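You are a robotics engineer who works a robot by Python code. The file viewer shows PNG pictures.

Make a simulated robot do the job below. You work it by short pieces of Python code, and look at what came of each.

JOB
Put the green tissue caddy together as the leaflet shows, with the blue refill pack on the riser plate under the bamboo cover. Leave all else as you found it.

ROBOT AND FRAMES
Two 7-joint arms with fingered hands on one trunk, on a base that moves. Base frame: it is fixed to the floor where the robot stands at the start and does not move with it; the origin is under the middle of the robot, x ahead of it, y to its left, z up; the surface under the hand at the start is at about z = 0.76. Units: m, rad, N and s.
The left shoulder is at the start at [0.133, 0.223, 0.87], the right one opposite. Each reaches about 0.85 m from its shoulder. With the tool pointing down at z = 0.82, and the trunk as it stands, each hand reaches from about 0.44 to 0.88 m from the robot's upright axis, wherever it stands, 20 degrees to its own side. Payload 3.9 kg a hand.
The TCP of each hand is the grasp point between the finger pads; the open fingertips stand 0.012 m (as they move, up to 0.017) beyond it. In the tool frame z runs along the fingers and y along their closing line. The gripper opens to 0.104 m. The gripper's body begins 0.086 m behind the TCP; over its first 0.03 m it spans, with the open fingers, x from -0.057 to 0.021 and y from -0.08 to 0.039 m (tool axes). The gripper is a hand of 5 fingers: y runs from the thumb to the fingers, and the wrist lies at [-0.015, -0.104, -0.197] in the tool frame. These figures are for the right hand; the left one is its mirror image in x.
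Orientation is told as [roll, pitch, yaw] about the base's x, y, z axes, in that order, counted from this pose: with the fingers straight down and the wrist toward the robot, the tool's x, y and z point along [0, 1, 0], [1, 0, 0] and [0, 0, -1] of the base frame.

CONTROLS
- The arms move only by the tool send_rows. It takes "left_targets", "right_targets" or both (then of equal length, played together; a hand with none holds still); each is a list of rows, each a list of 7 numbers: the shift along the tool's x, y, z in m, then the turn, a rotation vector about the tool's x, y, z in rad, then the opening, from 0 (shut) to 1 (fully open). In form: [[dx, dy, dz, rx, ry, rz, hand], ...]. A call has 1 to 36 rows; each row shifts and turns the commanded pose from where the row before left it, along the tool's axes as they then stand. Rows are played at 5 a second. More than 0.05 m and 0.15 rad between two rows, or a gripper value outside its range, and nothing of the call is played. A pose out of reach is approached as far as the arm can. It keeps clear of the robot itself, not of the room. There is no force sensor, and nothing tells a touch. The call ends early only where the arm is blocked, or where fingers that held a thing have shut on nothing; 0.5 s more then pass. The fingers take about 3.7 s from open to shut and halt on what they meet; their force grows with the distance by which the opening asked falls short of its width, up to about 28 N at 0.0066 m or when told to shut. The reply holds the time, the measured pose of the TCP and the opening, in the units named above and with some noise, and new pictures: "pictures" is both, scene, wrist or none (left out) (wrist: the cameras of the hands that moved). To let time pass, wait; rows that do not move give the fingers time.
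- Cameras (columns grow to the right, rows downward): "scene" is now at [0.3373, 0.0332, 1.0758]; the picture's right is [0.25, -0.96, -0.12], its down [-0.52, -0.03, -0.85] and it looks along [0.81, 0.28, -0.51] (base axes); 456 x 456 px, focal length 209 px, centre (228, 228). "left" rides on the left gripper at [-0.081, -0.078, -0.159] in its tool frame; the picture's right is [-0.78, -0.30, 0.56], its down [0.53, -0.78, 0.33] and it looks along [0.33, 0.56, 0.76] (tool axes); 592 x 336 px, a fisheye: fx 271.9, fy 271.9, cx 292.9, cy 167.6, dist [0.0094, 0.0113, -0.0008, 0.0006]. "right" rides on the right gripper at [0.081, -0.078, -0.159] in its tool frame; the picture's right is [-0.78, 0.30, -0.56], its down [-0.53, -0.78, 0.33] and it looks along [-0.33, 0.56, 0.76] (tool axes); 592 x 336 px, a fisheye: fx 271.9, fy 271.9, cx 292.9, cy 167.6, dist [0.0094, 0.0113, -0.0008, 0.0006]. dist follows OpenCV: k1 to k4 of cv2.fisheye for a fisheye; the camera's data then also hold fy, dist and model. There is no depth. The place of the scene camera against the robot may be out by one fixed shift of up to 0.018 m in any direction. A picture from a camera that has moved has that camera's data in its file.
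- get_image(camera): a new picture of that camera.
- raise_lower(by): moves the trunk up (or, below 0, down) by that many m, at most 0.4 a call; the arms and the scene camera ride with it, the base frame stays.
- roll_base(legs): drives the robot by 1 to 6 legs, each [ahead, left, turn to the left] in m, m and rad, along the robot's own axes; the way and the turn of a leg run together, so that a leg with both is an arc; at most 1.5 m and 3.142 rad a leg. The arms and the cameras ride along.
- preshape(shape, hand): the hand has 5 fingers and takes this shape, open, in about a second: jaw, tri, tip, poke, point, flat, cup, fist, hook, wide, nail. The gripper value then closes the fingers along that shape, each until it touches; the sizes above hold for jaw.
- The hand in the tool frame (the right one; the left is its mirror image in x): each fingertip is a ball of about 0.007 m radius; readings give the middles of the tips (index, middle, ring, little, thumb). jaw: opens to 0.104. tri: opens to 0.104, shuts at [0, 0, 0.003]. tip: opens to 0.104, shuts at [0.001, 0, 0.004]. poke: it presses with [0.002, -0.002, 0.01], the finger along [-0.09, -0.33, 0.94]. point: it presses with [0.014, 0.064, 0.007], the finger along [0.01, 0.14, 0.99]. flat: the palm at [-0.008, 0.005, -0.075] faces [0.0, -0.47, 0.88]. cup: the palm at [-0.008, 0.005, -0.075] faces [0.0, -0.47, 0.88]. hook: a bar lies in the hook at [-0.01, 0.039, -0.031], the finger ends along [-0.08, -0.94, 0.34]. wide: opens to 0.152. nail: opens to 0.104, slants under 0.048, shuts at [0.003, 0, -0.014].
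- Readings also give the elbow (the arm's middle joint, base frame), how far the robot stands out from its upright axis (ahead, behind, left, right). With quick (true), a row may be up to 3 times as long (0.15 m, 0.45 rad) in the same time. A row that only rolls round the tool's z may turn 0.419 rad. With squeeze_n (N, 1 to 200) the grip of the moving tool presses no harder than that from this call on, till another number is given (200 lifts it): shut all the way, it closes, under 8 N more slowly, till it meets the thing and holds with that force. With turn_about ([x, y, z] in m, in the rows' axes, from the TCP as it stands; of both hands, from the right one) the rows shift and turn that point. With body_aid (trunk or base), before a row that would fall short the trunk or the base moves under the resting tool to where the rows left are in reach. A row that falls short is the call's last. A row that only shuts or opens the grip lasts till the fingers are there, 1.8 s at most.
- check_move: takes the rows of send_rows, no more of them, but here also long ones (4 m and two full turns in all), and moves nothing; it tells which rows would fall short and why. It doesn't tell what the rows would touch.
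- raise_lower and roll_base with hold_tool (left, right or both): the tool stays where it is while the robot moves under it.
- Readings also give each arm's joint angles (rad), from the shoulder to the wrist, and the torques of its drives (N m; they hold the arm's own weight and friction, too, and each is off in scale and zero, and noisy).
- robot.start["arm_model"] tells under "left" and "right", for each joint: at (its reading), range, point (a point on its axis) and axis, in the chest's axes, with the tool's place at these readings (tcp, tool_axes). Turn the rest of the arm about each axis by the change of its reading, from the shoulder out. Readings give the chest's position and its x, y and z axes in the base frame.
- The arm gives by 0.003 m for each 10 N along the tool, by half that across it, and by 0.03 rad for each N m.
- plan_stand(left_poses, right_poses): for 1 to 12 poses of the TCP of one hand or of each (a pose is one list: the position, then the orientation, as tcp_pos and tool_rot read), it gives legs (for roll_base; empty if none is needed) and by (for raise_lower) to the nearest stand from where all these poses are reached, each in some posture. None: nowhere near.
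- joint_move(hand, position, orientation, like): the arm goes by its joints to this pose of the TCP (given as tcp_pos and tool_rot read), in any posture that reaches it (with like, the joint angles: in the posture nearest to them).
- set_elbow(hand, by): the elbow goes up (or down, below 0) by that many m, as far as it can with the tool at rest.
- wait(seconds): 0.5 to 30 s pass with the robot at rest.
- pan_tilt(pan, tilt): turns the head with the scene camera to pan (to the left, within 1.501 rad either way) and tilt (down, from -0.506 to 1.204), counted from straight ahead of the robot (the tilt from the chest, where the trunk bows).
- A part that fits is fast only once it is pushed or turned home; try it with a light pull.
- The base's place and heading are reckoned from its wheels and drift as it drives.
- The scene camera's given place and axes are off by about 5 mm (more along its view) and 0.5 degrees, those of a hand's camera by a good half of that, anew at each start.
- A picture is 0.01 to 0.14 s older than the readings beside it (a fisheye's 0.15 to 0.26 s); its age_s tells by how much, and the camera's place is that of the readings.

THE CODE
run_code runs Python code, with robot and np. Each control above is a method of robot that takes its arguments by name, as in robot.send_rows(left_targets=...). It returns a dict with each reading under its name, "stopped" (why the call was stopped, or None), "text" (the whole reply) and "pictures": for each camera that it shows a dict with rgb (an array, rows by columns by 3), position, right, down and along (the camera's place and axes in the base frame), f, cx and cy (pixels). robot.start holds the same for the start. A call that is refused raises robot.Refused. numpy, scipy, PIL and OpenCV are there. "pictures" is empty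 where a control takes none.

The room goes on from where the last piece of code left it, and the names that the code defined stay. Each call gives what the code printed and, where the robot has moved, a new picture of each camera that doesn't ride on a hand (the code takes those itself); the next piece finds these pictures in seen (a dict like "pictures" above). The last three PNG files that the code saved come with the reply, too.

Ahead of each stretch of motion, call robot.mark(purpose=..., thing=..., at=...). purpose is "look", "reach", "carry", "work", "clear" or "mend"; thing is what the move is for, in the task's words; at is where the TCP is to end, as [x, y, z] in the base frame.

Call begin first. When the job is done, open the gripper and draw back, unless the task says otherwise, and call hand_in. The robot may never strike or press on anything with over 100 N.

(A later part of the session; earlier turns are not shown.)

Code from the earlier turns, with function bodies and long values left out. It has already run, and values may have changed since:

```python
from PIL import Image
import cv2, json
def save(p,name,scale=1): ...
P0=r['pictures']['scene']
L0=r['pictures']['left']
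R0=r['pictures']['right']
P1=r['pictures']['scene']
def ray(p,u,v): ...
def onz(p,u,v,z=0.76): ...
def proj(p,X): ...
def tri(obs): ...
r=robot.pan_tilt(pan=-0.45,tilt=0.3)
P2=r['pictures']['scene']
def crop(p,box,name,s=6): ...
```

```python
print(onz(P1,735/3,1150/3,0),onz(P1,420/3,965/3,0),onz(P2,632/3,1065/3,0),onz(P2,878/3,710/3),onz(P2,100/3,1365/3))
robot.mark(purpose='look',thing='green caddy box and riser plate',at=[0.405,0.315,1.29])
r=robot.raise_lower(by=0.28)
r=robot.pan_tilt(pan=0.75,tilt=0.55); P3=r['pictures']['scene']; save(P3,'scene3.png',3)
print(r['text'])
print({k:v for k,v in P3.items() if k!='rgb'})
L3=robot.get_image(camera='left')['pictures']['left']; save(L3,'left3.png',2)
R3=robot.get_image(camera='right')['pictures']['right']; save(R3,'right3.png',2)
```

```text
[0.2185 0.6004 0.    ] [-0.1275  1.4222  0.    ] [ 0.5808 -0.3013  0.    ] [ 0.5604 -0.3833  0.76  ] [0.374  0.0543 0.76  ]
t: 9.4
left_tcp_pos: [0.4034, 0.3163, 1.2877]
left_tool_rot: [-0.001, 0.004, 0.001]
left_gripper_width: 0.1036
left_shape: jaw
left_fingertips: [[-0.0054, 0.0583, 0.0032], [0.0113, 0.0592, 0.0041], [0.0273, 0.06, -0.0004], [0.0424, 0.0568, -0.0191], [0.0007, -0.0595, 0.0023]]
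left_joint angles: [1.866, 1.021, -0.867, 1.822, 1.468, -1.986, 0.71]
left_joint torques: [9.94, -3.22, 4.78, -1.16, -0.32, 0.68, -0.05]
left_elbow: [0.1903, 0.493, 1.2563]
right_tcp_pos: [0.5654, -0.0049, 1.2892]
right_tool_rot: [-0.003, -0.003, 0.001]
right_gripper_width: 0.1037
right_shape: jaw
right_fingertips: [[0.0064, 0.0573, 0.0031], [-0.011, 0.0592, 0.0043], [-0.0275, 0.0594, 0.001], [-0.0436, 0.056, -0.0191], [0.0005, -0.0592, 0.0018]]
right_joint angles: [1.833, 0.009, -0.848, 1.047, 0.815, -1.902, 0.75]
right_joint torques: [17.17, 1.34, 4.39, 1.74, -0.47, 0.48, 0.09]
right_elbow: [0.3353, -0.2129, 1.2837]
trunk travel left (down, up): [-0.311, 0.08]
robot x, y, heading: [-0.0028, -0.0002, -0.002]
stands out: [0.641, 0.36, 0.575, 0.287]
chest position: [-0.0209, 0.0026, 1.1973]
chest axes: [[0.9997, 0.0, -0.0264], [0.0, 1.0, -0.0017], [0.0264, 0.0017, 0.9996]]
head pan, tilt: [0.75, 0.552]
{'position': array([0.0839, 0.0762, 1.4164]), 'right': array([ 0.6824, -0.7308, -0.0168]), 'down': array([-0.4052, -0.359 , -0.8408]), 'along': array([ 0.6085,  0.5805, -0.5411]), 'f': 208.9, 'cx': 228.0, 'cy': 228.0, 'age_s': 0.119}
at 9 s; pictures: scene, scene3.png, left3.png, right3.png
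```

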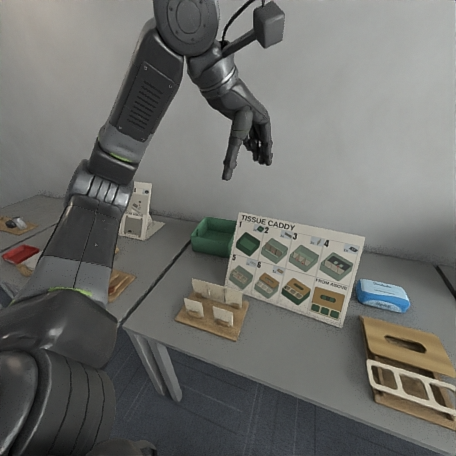

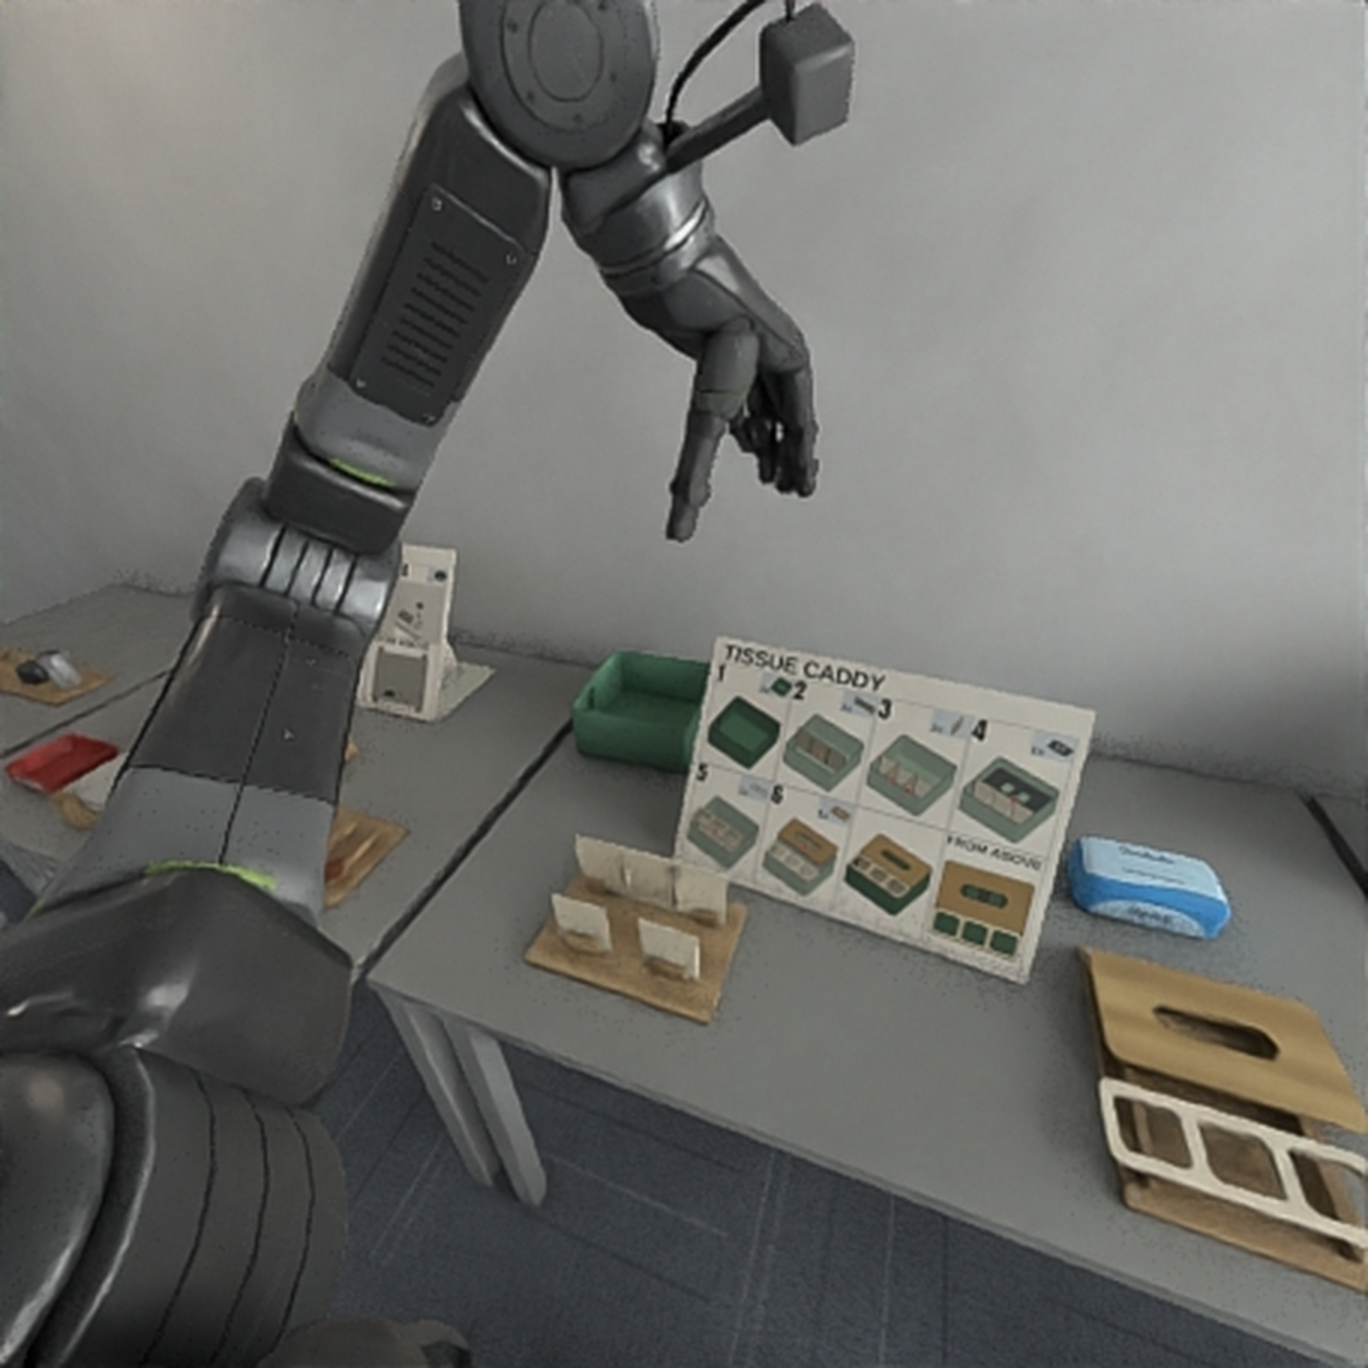

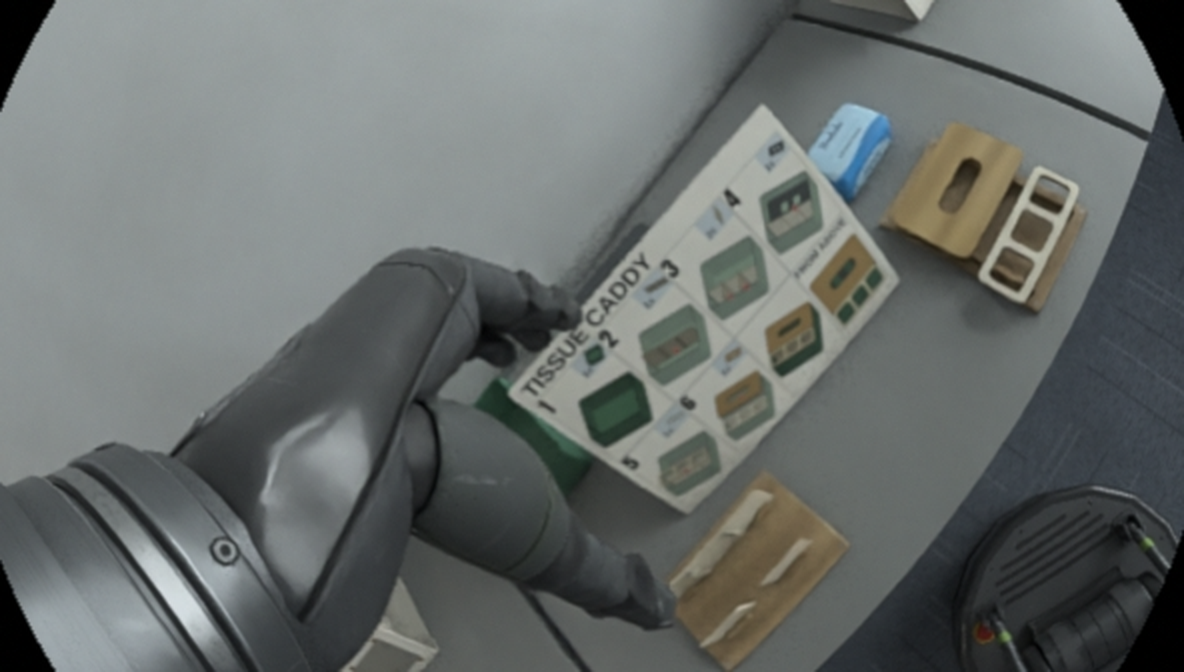

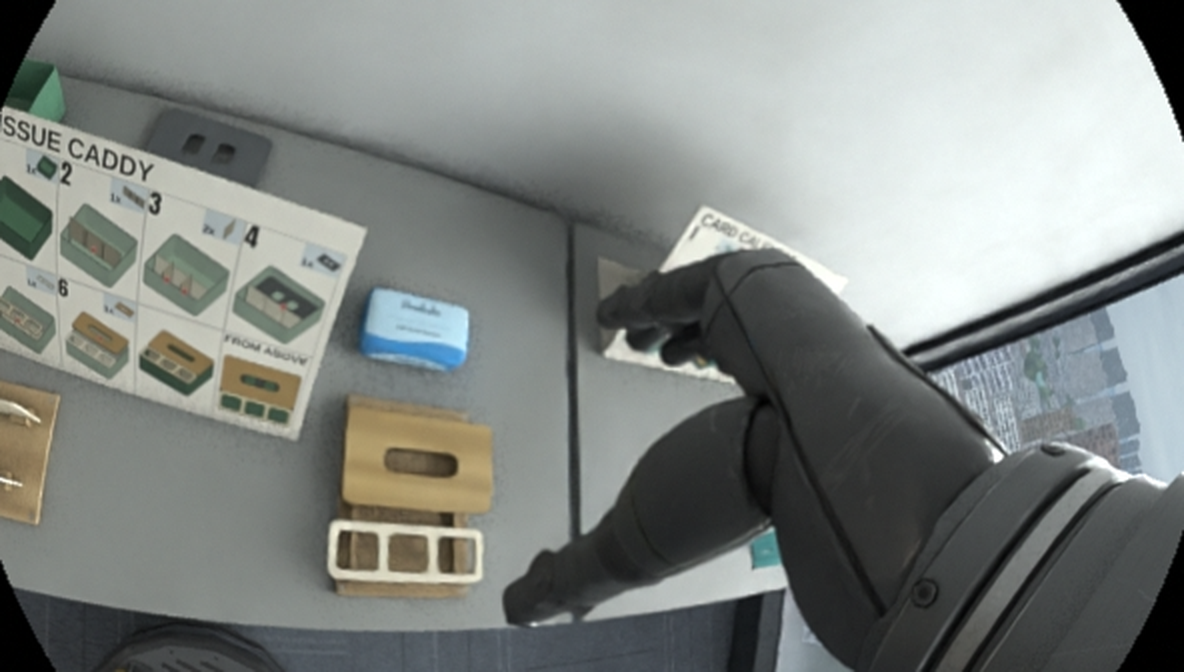

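```python
e1=onz(P3,370/3,980/3); e2=onz(P2,878/3,710/3)
print(e1,e2,onz(P3,1368/3,1355/3), np.degrees(np.arctan2(-(e1-e2)[0],(e1-e2)[1])))
TH=np.radians(22.5)
def Rz(a): return np.array([[np.cos(a),-np.sin(a),0],[np.sin(a),np.cos(a),0],[0,0,1.]])
def T(X): return np.array(X)@Rz(TH)      # base->table (n,t,z)
def B(X): return np.array(X)@Rz(TH).T
print('table FL',T(e1),'FR',T(e2))
for n,(u,v) in dict(riserBL=(166,108),riserBR=(272,142),riserFR=(258,185),h1=(194,146),h2=(224,155),wallR=(570,222),wall=(280,128),wallL=(65,72)).items():
    print(n,T(onz(R3,u/2,v/2,0.76)),T(onz(R3,u/2,v/2,0.78)))
def TT(o):
    X,e=tri(o); return T(X),e
print('leafTL',TT([(P3,718/3,637/3),(L3,508/2,394/2),(P0,40/3,480/3)]))
print('leafTR',TT([(P3,1095/3,711/3),(L3,763/2,103/2),(R3,367/2,228/2),(P0,711/3,381/3)]))
print('leafBR',TT([(P3,1028/3,982/3),(L3,899/2,281/2),(R3,298/2,439/2),(P0,778/3,870/3)]))
print('leafBL',T(onz(L3,686/2,513/2)))
for n,(u,v,z) in dict(tubFL=(580,757,.76),tubFR=(688,772,.76),tubFLtop=(572,707,.83),tubBLtop=(615,651,.85),rackFL=(525,961,.76),rackFR=(710,1023,.76),rackBR=(746,908,.76),leg=(535,1205,0),leg2=(485,1185,0)).items():
    print(n,T(onz(P3,u/3,v/3,z)))
print('tubBLtop',TT([(P3,617/3,651/3),(P1,690/3,449/3)]))
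print('tubFLtop',TT([(P3,572/3,707/3),(P1,612/3,520/3)]))
print('base front',tri([(L3,1010/2,510/2),(L0,1045/2,505/2)]))
crop(R3,(0,20,160,120),'c1.png',8)
crop(P3,(165,205,265,345),'c2.png',9)
```

```text
[0.137  0.6248 0.76  ] [ 0.5604 -0.3833  0.76  ] [ 0.4974 -0.1943  0.76  ] 22.78448663636906
table FL [0.3657 0.5248 0.76  ] FR [ 0.3711 -0.5686  0.76  ]
riserBL [1.0318 0.1483 0.76  ] [1.0158 0.1406 0.78  ]
riserBR [ 1.0202 -0.0331  0.76  ] [ 1.0045 -0.0356  0.78  ]
riserFR [ 0.9391 -0.0357  0.76  ] [ 0.9257 -0.038   0.78  ]
h1 [0.9769 0.0787 0.76  ] [0.9625 0.073  0.78  ]
h2 [0.9746 0.0294 0.76  ] [0.9603 0.0252 0.78  ]
wallR [ 1.0457 -0.5624  0.76  ] [ 1.0292 -0.5494  0.78  ]
wall [ 1.0505 -0.0369  0.76  ] [ 1.0339 -0.0392  0.78  ]
wallL [1.0547 0.3435 0.76  ] [1.038  0.3302 0.78  ]
leafTL (array([0.7753, 0.2496, 1.0343]), [[-0.0, 0.4], [-0.3, -0.1], [-0.1, -0.4]])
leafTR (array([ 0.7417, -0.1672,  1.0352]), [[0.2, 1.4], [0.1, -3.4], [-2.7, -1.0], [-0.7, 0.7]])
leafBR (array([ 0.599 , -0.1575,  0.7675]), [[-1.6, 1.8], [0.8, -4.1], [-1.7, -0.5], [-0.9, -0.7]])
leafBL [0.6372 0.2699 0.76  ]
tubFL [0.7943 0.4904 0.76  ]
tubFR [0.8183 0.3098 0.76  ]
tubFLtop [0.8311 0.5168 0.83  ]
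tubBLtop [0.9908 0.5141 0.85  ]
rackFL [0.4456 0.3728 0.76  ]
rackFR [0.4505 0.1496 0.76  ]
rackBR [0.6018 0.1533 0.76  ]
leg [0.4224 0.4728 0.    ]
leg2 [0.4161 0.5772 0.    ]
tubBLtop (array([0.9818, 0.5001, 0.8608]), [[0.8, -0.5], [-0.9, 1.0]])
tubFLtop (array([0.79  , 0.4888, 0.8643]), [[0.2, -0.1], [-0.2, 0.2]])
base front (array([0.2731, 0.0825, 0.4769]), [[0.0, 0.2], [-0.0, -0.2]])
at 9 s; pictures: c1.png, c2.png
```

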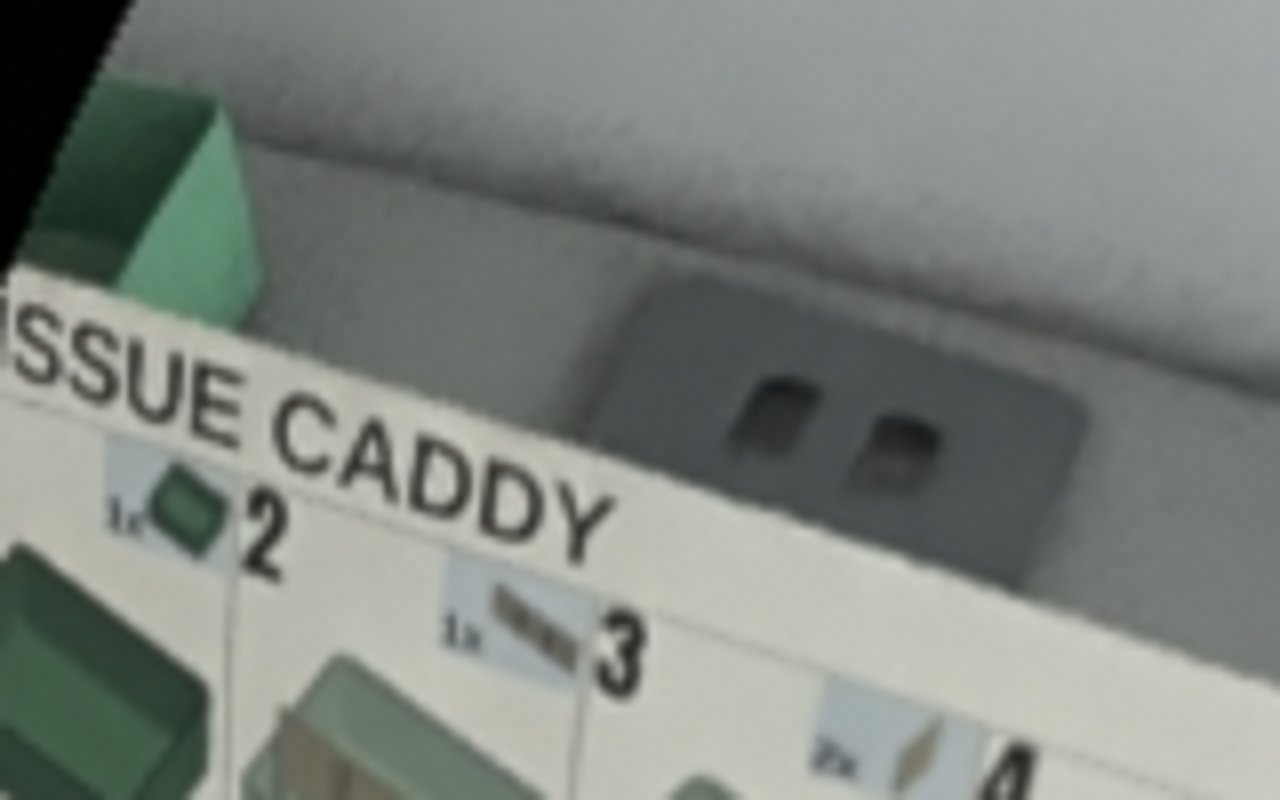

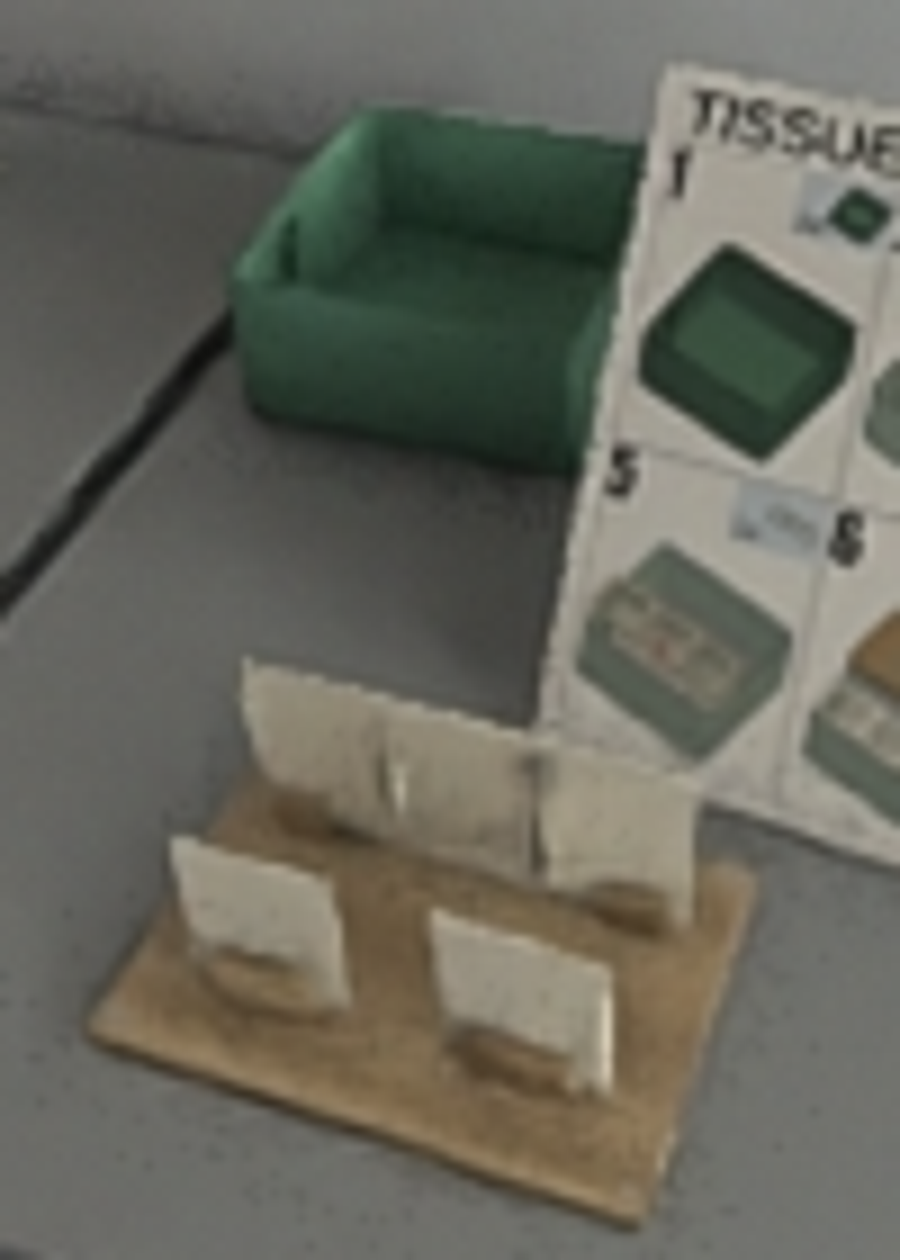

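```python
from scipy.spatial.transform import Rotation as Rot, Slerp
from scipy.optimize import least_squares
RT0=np.array([[0,1,0],[1,0,0],[0,0,-1.]]).T
def rpy2R(e): return Rot.from_euler('xyz',e).as_matrix()@RT0
def R2rpy(R): return Rot.from_matrix(R@RT0.T).as_euler('xyz')
def Rx(a): return Rot.from_rotvec([a,0,0]).as_matrix()
def Ry(a): return Rot.from_rotvec([0,a,0]).as_matrix()
AM=robot.start['arm_model']
def rod(ax,a):
    K=np.array([[0,-ax[2],ax[1]],[ax[2],0,-ax[0]],[-ax[1],ax[0],0]]); return np.eye(3)+np.sin(a)*K+(1-np.cos(a))*K@K
AMn={h:{k:np.array(v,float) for k,v in AM[h].items()} for h in AM}
for h in AMn: AMn[h]['axis']/=np.linalg.norm(AMn[h]['axis'],axis=1)[:,None]
def fk(h,q,ch):
    m=AMn[h];R=np.eye(3);t=np.zeros(3);pts=[]
    for i in range(7):
        pts.append(R@m['point'][i]+t)
        Ri=rod(m['axis'][i],q[i]-m['at'][i]); ti=m['point'][i]-Ri@m['point'][i]
        t=R@ti+t;R=R@Ri
    cp,cR=ch
    return cR@(R@m['tcp']+t)+cp, cR@R@m['tool_axes'].T, np.array(pts)@cR.T+cp
def chest_of(r): return np.array(r['chest position']),np.array(r['chest axes']).T
def pose(r,h): return np.array(r[h+'_tcp_pos']),rpy2R(r[h+'_tool_rot'])
S=r
for h in ('left','right'):
    p,R,pts=fk(h,S[h+'_joint angles'],chest_of(S)); print(p,S[h+'_tcp_pos'],R2rpy(R),pts[3],S[h+'_elbow'])
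def rows_to(p0,R0_,p1,R1,g):
    return [list(map(float,np.r_[R0_.T@(p1-p0),Rot.from_matrix(R0_.T@R1).as_rotvec(),g]))]
# probe reach / self-clearance near trunk without moving
p0,Rc=pose(S,'left')
w1=np.array([0.0,0.45,0.72]); 
rows=rows_to(p0,Rc,w1,Rc,0)
for k in range(20): rows+=rows_to(w1,Rc,w1+[0,-0.02,0],Rc,0)
c=robot.check_move(left_targets=rows); print(c['text'])
print(robot.get_image(camera='left').keys())
crop(L3,(440,200,592,336),'c1.png',7); crop(L0,(440,200,592,336),'c2.png',7)
```

```text
[0.4004 0.3151 1.2903] [0.4034, 0.3163, 1.2877] [0.0017 0.0018 0.0011] [0.1895 0.4957 1.2578] [0.1903, 0.493, 1.2563]
[ 0.5625 -0.0076  1.2917] [0.5654, -0.0049, 1.2892] [-0.0019 -0.0039 -0.0017] [ 0.3314 -0.2096  1.2864] [0.3353, -0.2129, 1.2837]
left hand would fall short: row 1, 2, 3, 4, 5, 6, 7, 8, 9, 10, 11, 12, 13, 14, 15, 16, 17, 18, 19, 20, 21 (row 1: joint 4 at its end (1 is at the shoulder); short by 0.473 m and 0.0 rad; no clear posture reaches the last pose from here; it does with the base 0.0 m ahead and -0.1 to the left; with body_aid the robot looks for a place from which the rows are in reach)
left fingertips at the last pose, as now bent (base frame): [[0.06, 0.043, 0.718], [0.061, 0.06, 0.717], [0.062, 0.077, 0.721], [0.059, 0.092, 0.74], [-0.057, 0.049, 0.719]]
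dict_keys(['stopped', 'text', 'taken', 'pictures'])
at 9 s; pictures: scene, c1.png, c2.png
```

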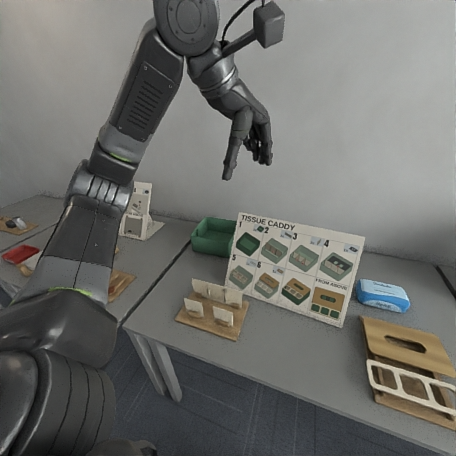

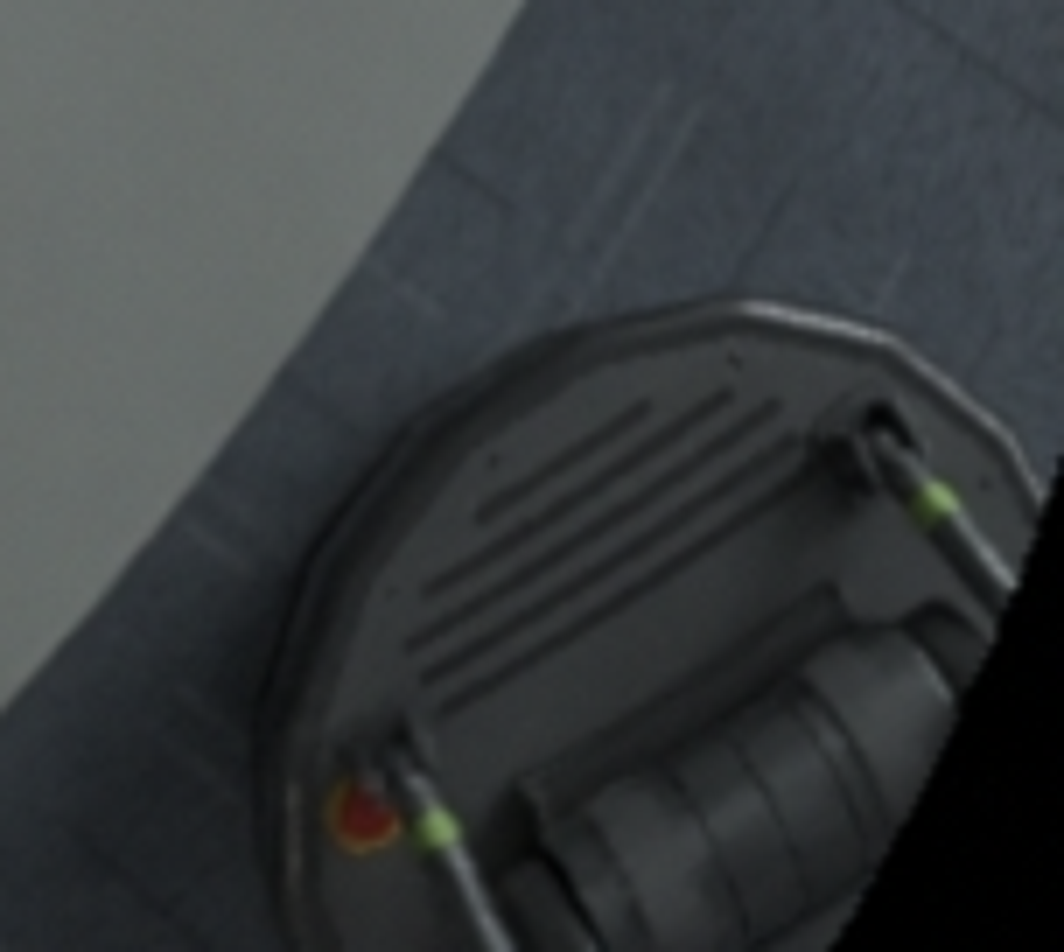

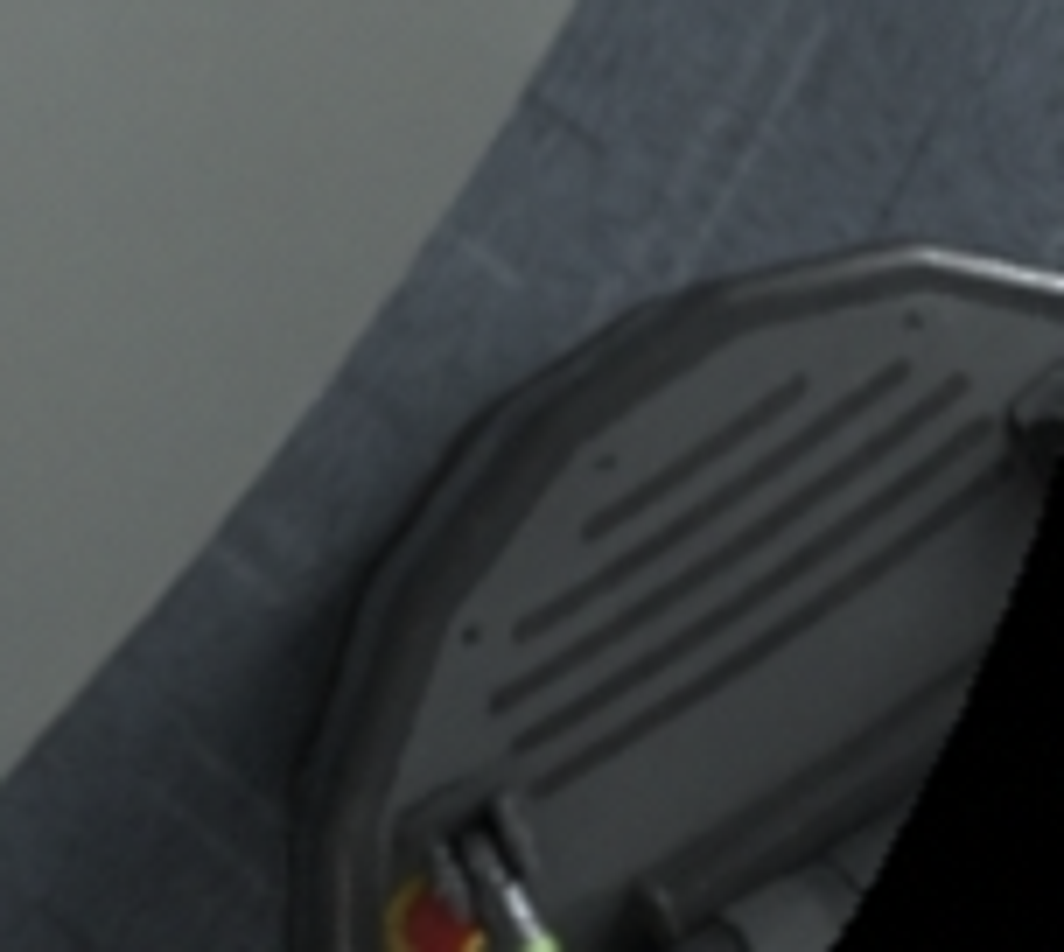

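```python
f=lambda u,v:(440+u/7,200+v/7)
print('screw1',tri([(L3,*f(390,594)),(L0,*f(470,636))]))
print('screw2',tri([(L3,*f(735,360)),(L0,*f(912,320))]))
print('estop',tri([(L3,*f(363,815)),(L0,*f(438,922))]))
for n,(u,v,z) in dict(front=(550,335,.25),fl=(300,565,.2),left=(255,740,.2),fr=(890,340,.25),rodL=(400,760,.28),rodR=(880,440,.28),jL=(600,810,.4),jR=(900,640,.4)).items(): print(n,onz(L3,*f(u,v),z))
def chest_model(x,y,hd,h):
    pitch=np.interp(h,[0.031,0.311,0.33,0.4],[0.458,0.0264,0,0])
    R=Rz(hd)@Ry(pitch)
    return np.array([x,y,0])+Rz(hd)@np.array([-0.0257,0.002,0.595+h])+R@np.array([0,0,0.291]),R
print(chest_model(-0.0028,0,0,0.311)[0],chest_model(-0.0028,0,0,0.031)[0])
def ik(h,p,R,ch,q0,w=0.003,elb=None):
    m=AMn[h];lo=m['range'][:,0]+0.02;hi=m['range'][:,1]-0.02
    q0=np.clip(q0,lo+1e-4,hi-1e-4)
    def res(q):
        pp,RR,pts=fk(h,q,ch)
        e=[pp-p,0.3*Rot.from_matrix(RR@R.T).as_rotvec(),w*(q-q0)]
        if elb is not None: e.append([0.05*(pts[3][2]-elb)])
        return np.concatenate(e)
    s=least_squares(res,q0,bounds=(lo,hi),max_nfev=60)
    pp,RR,pts=fk(h,s.x,ch)
    return s.x,np.linalg.norm(s.fun[:6]),pts
def RT(yaw=0,pitch=0,roll=0):
    # tool orientation: yaw rel. to table normal (deg); pitch<0 => fingers point forward (along own y)
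    return Rz(TH+np.radians(yaw))@Ry(np.radians(pitch))@Rx(np.radians(roll))@RT0
for (bn,bt,hd) in [(0.12,0.12,0),(0.15,0.1,0),(0.15,0.1,-10),(0.17,0.1,0)]:
  for hh in (0.311,0.2,0.15):
    b=B([bn,bt,0]);ch=chest_model(b[0],b[1],TH+np.radians(hd),hh)
    for pit in (0,-15):
        q,e,pts=ik('left',B([0.8,0.4,0.81]),RT(0,pit),ch,np.array(S['left_joint angles']))
        print(bn,bt,hd,hh,pit,round(e,4),q.round(2),T(pts[3]))
```

```text
screw1 (array([0.1807, 0.1345, 0.2727]), [[0.3, -0.6], [-0.3, 0.9]])
screw2 (array([ 0.1885, -0.0921,  0.3054]), [[-0.1, -0.6], [0.2, 0.9]])
estop (array([0.0692, 0.1972, 0.2488]), [[0.8, -0.7], [-1.0, 0.9]])
front [ 0.2547 -0.0168  0.25  ]
fl [0.2141 0.1712 0.2   ]
left [0.1322 0.2399 0.2   ]
fr [ 0.1333 -0.1963  0.25  ]
rodL [0.0928 0.1711 0.28  ]
rodR [ 0.0951 -0.1525  0.28  ]
jL [0.0398 0.0974 0.4   ]
jR [ 0.0268 -0.0761  0.4   ]
[-0.0208  0.002   1.1969] [0.1002 0.002  0.887 ]
0.12 0.12 0 0.311 0 0.0001 [ 1.13  0.5  -1.23  0.84  0.94 -0.78  0.43] [0.4074 0.4845 1.0707]
0.12 0.12 0 0.311 -15 0.0001 [ 0.97  0.61 -1.14  1.09  0.51 -0.6   0.77] [0.3702 0.5161 1.0398]
0.12 0.12 0 0.2 0 0.0001 [ 1.38  0.74 -1.14  1.35  0.91 -1.11  0.6 ] [0.4258 0.5514 0.9853]
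0.12 0.12 0 0.2 -15 0.0001 [ 1.23  0.84 -1.09  1.56  0.61 -0.92  0.82] [0.3914 0.5758 0.9627]
0.12 0.12 0 0.15 0 0.0 [ 1.51  0.8  -1.08  1.48  0.95 -1.26  0.62] [0.44   0.5658 0.9459]
0.12 0.12 0 0.15 -15 0.0001 [ 1.37  0.9  -1.04  1.7   0.69 -1.06  0.8 ] [0.4056 0.5903 0.9255]
0.15 0.1 0 0.311 0 0.0001 [ 1.08  0.63 -1.22  1.04  0.9  -0.8   0.51] [0.4118 0.5029 1.0674]
0.15 0.1 0 0.311 -15 0.0001 [ 0.9   0.72 -1.1   1.24  0.48 -0.62  0.81] [0.3734 0.5257 1.0378]
0.15 0.1 0 0.2 0 0.0 [ 1.33  0.85 -1.12  1.49  0.92 -1.12  0.63] [0.4294 0.5583 0.9854]
0.15 0.1 0 0.2 -15 0.0001 [ 1.18  0.95 -1.07  1.68  0.61 -0.92  0.85] [0.3937 0.5796 0.9677]
0.15 0.1 0 0.15 0 0.0 [ 1.47  0.91 -1.05  1.61  0.97 -1.26  0.64] [0.443  0.5708 0.9458]
0.15 0.1 0 0.15 -15 0.0001 [ 1.32  1.01 -1.02  1.81  0.71 -1.05  0.83] [0.4064 0.593  0.9315]
0.15 0.1 -10 0.311 0 0.0001 [ 0.98  0.92 -1.19  1.26  0.87 -0.8   0.68] [0.4261 0.5327 1.0805]
0.15 0.1 -10 0.311 -15 0.0001 [ 0.76  0.98 -1.05  1.42  0.4  -0.63  1.02] [0.3908 0.5512 1.0575]
0.15 0.1 -10 0.2 0 0.0001 [ 1.26  1.16 -1.11  1.65  0.97 -1.06  0.72] [0.4376 0.574  1.01  ]
0.15 0.1 -10 0.2 -15 0.0001 [ 1.13  1.26 -1.13  1.82  0.61 -0.84  1.04] [0.4062 0.5934 1.0117]
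0.15 0.1 -10 0.15 0 0.0001 [ 1.4   1.23 -1.05  1.75  1.04 -1.19  0.71] [0.4456 0.5823 0.9708]
0.15 0.1 -10 0.15 -15 0.0001 [ 1.32  1.35 -1.11  1.94  0.74 -0.94  0.98] [0.41   0.6023 0.9794]
0.17 0.1 0 0.311 0 0.0001 [ 1.05  0.7  -1.22  1.16  0.86 -0.83  0.58] [0.4174 0.52   1.0662]
0.17 0.1 0 0.311 -15 0.0001 [ 0.86  0.77 -1.09  1.34  0.44 -0.65  0.87] [0.3789 0.5388 1.037 ]
0.17 0.1 0 0.2 0 0.0001 [ 1.31  0.9  -1.11  1.58  0.91 -1.13  0.67] [0.436  0.5699 0.9858]
0.17 0.1 0 0.2 -15 0.0001 [ 1.15  1.   -1.07  1.76  0.59 -0.93  0.89] [0.4004 0.5895 0.9708]
0.17 0.1 0 0.15 0 0.0 [ 1.45  0.96 -1.05  1.7   0.97 -1.27  0.68] [0.4497 0.5813 0.9462]
0.17 0.1 0 0.15 -15 0.0001 [ 1.3   1.06 -1.02  1.89  0.7  -1.06  0.87] [0.4128 0.6021 0.9353]
at 9 s; pictures: none, as the robot has not moved
```

```python
def leg_between(a,b):
    d=Rz(-a[2])[:2,:2]@(np.array(b[:2])-np.array(a[:2])); th=b[2]-a[2]
    if abs(th)>1e-4:
        V=np.array([[np.sin(th),-(1-np.cos(th))],[1-np.cos(th),np.sin(th)]])/th; d=np.linalg.solve(V,d)
    return [float(d[0]),float(d[1]),float(th)]
def stand(n,t,hd): b=B([n,t,0]); return [b[0],b[1],TH+np.radians(hd)]
def show(r=None):
    r=r or S
    print('t',r['t'],'stopped',r['stopped'])
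    for h in ('left','right'):
        if h+'_tcp_pos' not in r: continue
        p,R=pose(r,h); print(h,'tcp(T)',T(p),'rpy(T)',np.degrees(R2rpy(Rz(-TH)@R)).round(2),'w',r[h+'_gripper_width'],'q',r[h+'_joint angles'],'elb',T(r[h+'_elbow']))
    x=r['robot x, y, heading']; print('base',T([x[0],x[1],0])[:2],round(np.degrees(x[2]-TH),2),'trunk',r['trunk travel left (down, up)'],'out',r['stands out'])
def snap(c): return robot.get_image(camera=c)['pictures'][c]
robot.mark(purpose='reach',thing='green caddy box',at=B([0.8,0.4,0.81]).tolist())
lg=leg_between(S['robot x, y, heading'],stand(0.12,0.13,0)); print(lg)
S=robot.roll_base(legs=[lg]); show()
P4=snap('scene');L4=snap('left');R4=snap('right')
save(P4,'s.png',3);save(L4,'l.png',2);save(R4,'r.png',2)
```

```text
[0.09558635557253782, 0.15164027491858448, 0.39469908169872414]
t 11.7 stopped None
left tcp(T) [0.5273 0.4442 1.2874] rpy(T) [0.   0.34 0.02] w 0.1036 q [1.868, 1.019, -0.867, 1.822, 1.468, -1.988, 0.712] elb [0.3143 0.6238 1.2597]
right tcp(T) [0.6882 0.1231 1.2901] rpy(T) [-0.11 -0.11 -0.04] w 0.1037 q [1.833, 0.01, -0.846, 1.051, 0.817, -1.902, 0.75] elb [ 0.4546 -0.0821  1.2868]
base [0.1225 0.1301] -0.04 trunk [-0.311, 0.081] out [0.641, 0.36, 0.574, 0.288]
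at 12 s; pictures: scene, s.png, l.png, r.png
```

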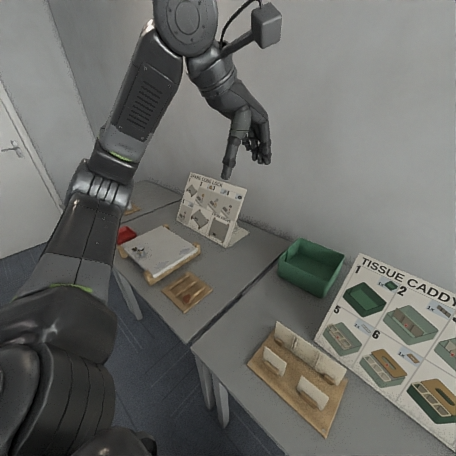

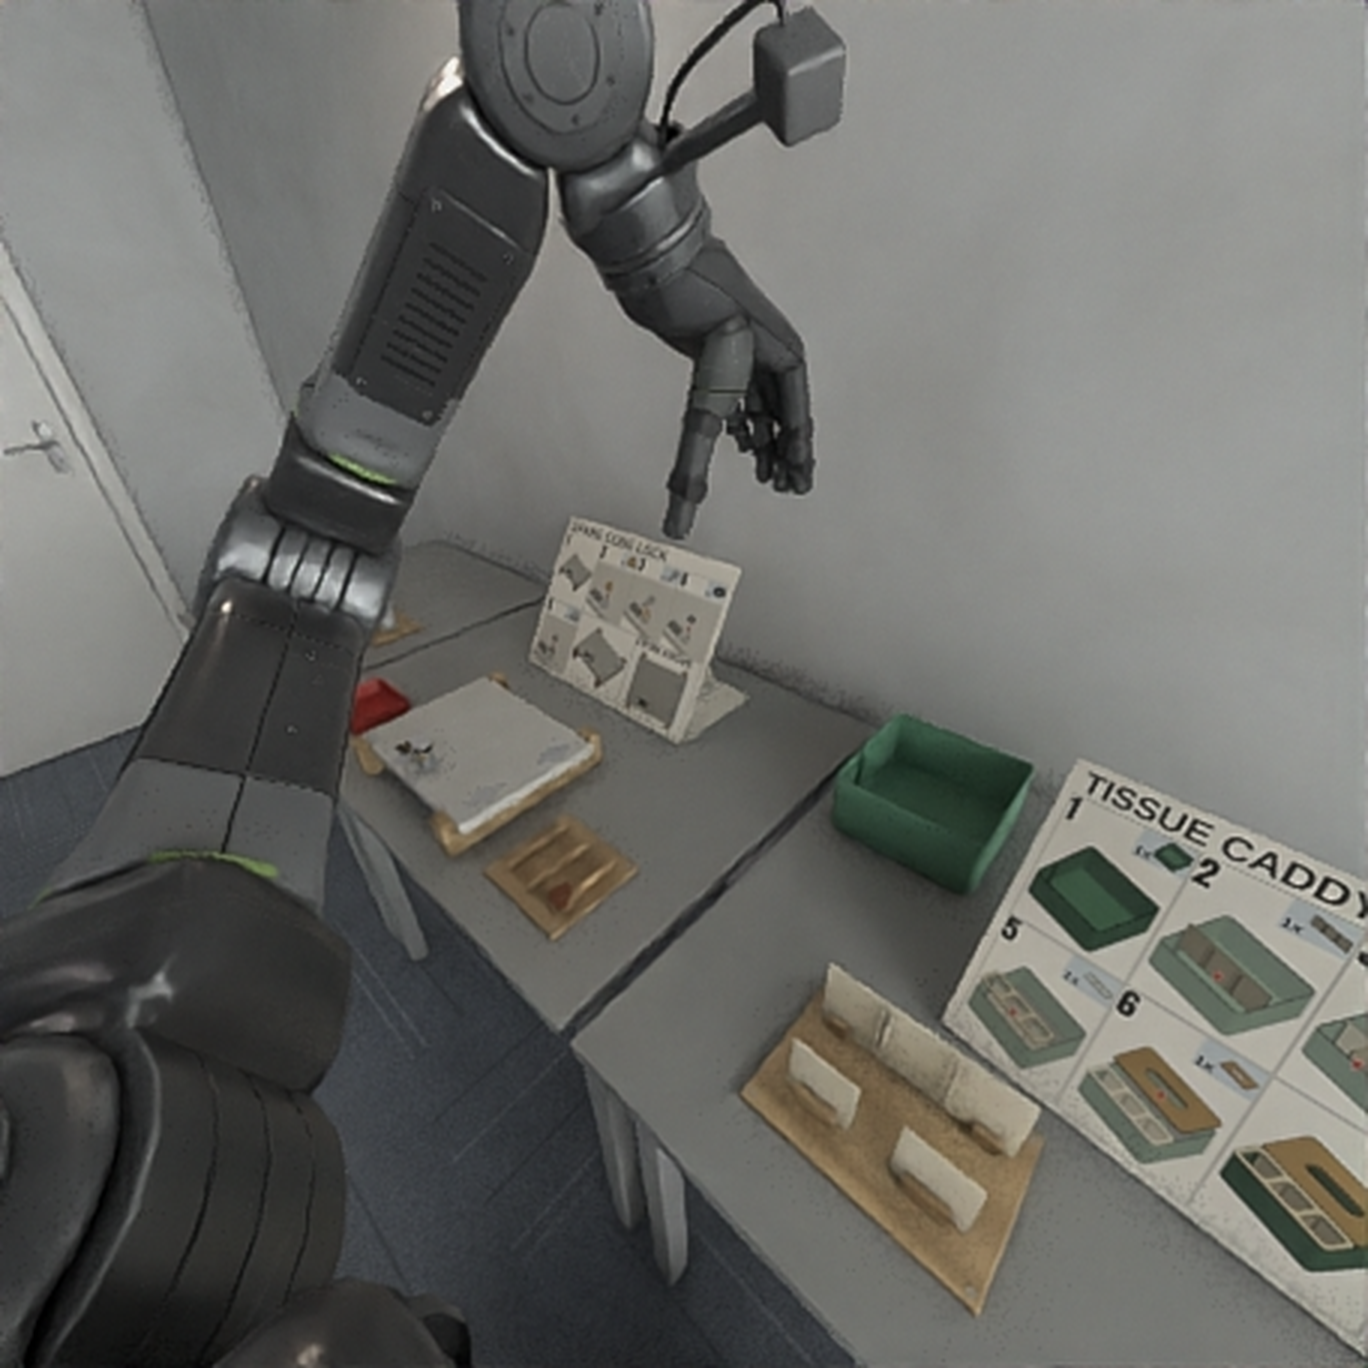

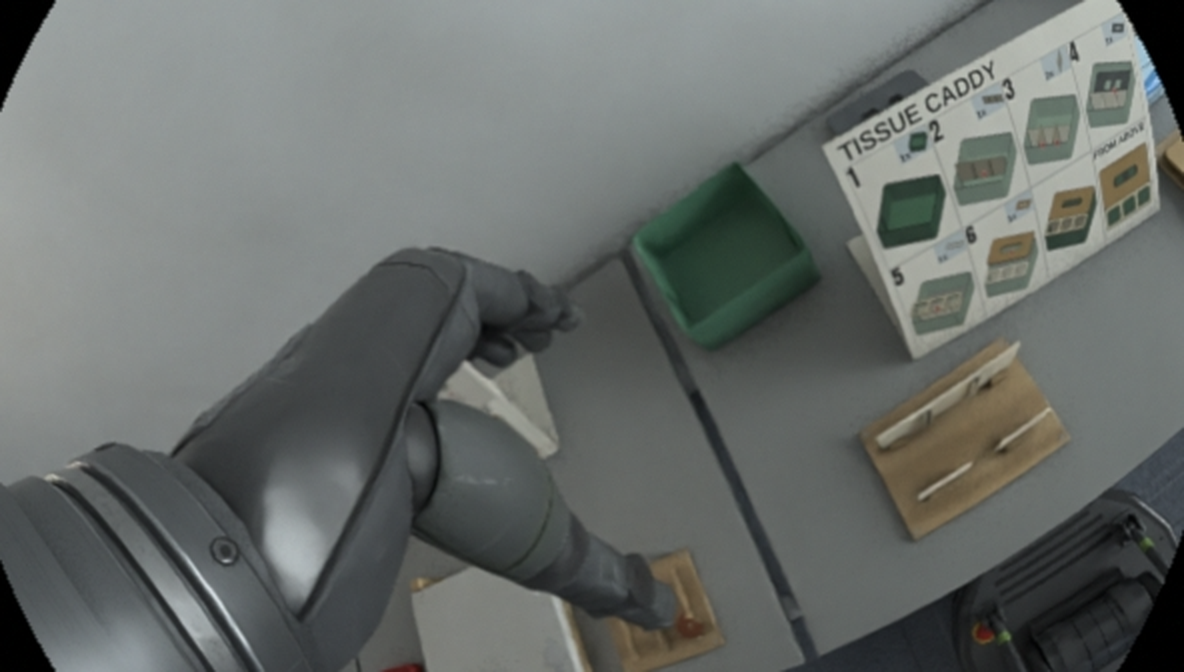

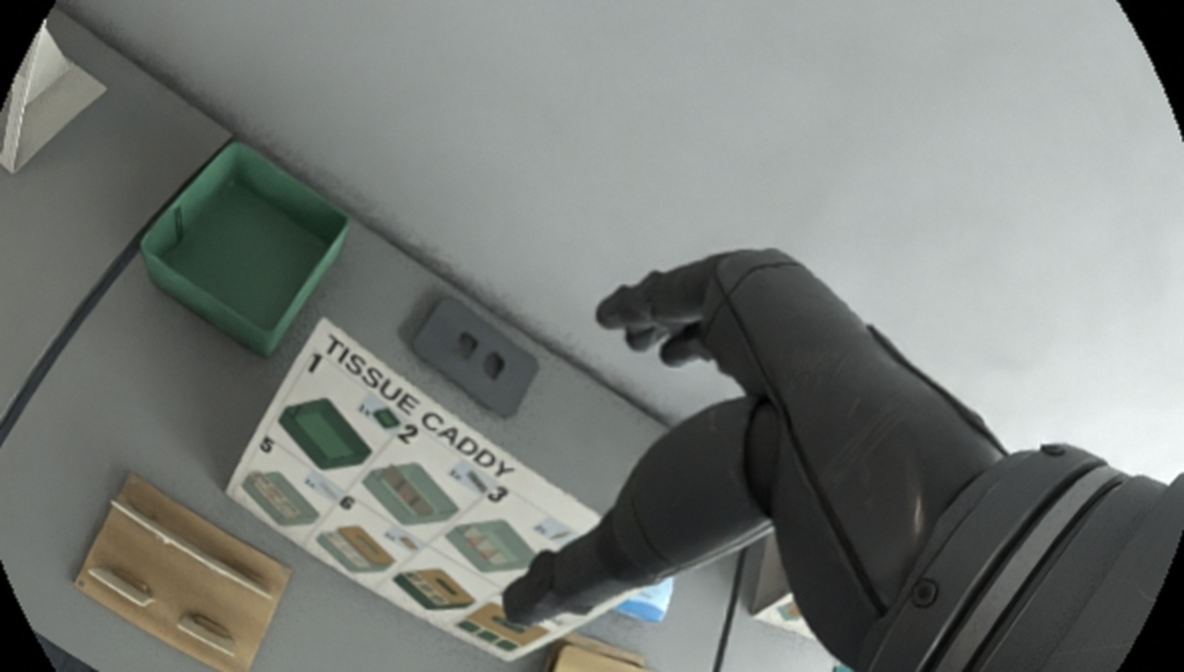

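```python
from PIL import ImageDraw
import time
def snapn(c,n=4):
    ps=[snap(c) for _ in range(n)]
    p=dict(ps[0]); p['img']=np.mean([q['rgb'].astype(np.float32) for q in ps],0); p['rgb']=np.clip(p['img']+.5,0,255).astype(np.uint8)
    for k in ('position','right','down','along'): p[k]=np.mean([q[k] for q in ps],0)
    p['sd']=float(np.std([q['rgb'].astype(np.float32) for q in ps],0).mean())
    return p
def zoom(p,box,s=8,lines=(),pts=(),gain=1.0,gamma=1.0,tick=10):
    # continuous pixel coords: pixel i covers [i,i+1)
    a=p.get('img',p['rgb']).astype(np.float32)
    x0,y0,x1,y1=[int(v) for v in box]
    M=np.array([[1/s,0,x0+.5/s-.5],[0,1/s,y0+.5/s-.5]])
    a=cv2.warpAffine(a,M,(int((x1-x0)*s),int((y1-y0)*s)),flags=cv2.INTER_CUBIC|cv2.WARP_INVERSE_MAP)
    a=255*np.clip(a*gain/255,0,1)**gamma
    im=Image.fromarray(a.astype(np.uint8));d=ImageDraw.Draw(im)
    for x in range((x0//tick+1)*tick,x1,tick): d.line([((x-x0)*s,0),((x-x0)*s,6)],fill='yellow'); d.text(((x-x0)*s-8,7),str(x),fill='yellow')
    for y in range((y0//tick+1)*tick,y1,tick): d.line([(0,(y-y0)*s),(6,(y-y0)*s)],fill='yellow'); d.text((8,(y-y0)*s-5),str(y),fill='yellow')
    for L in lines:
        col='red'
        if isinstance(L,tuple): L,col=L
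        L=np.array(L); Ls=np.concatenate([np.linspace(L[i],L[i+1],10) for i in range(len(L)-1)])
        uv=(proj(p,Ls)-[x0,y0])*s; d.line([tuple(x) for x in uv],fill=col,width=1)
    for X in pts:
        u,v=(proj(p,X)[0]-[x0,y0])*s; d.ellipse([u-3,v-3,u+3,v+3],outline='cyan')
    return im
t0=time.time()
P4=snapn('scene'); L4=snapn('left'); R4=snapn('right'); print(time.time()-t0, P4['sd'], L4['sd'])
zoom(P4,(265,225,360,305),10,gain=1.5).save('s.png');zoom(L4,(305,70,425,185),8,gain=1.5).save('l.png');zoom(R4,(60,60,280,220),6,gain=1.5).save('r.png')
```

```text
64.68295669555664 0.7772684097290039 1.8955310583114624
at 12 s; pictures: s.png, l.png, r.png
```

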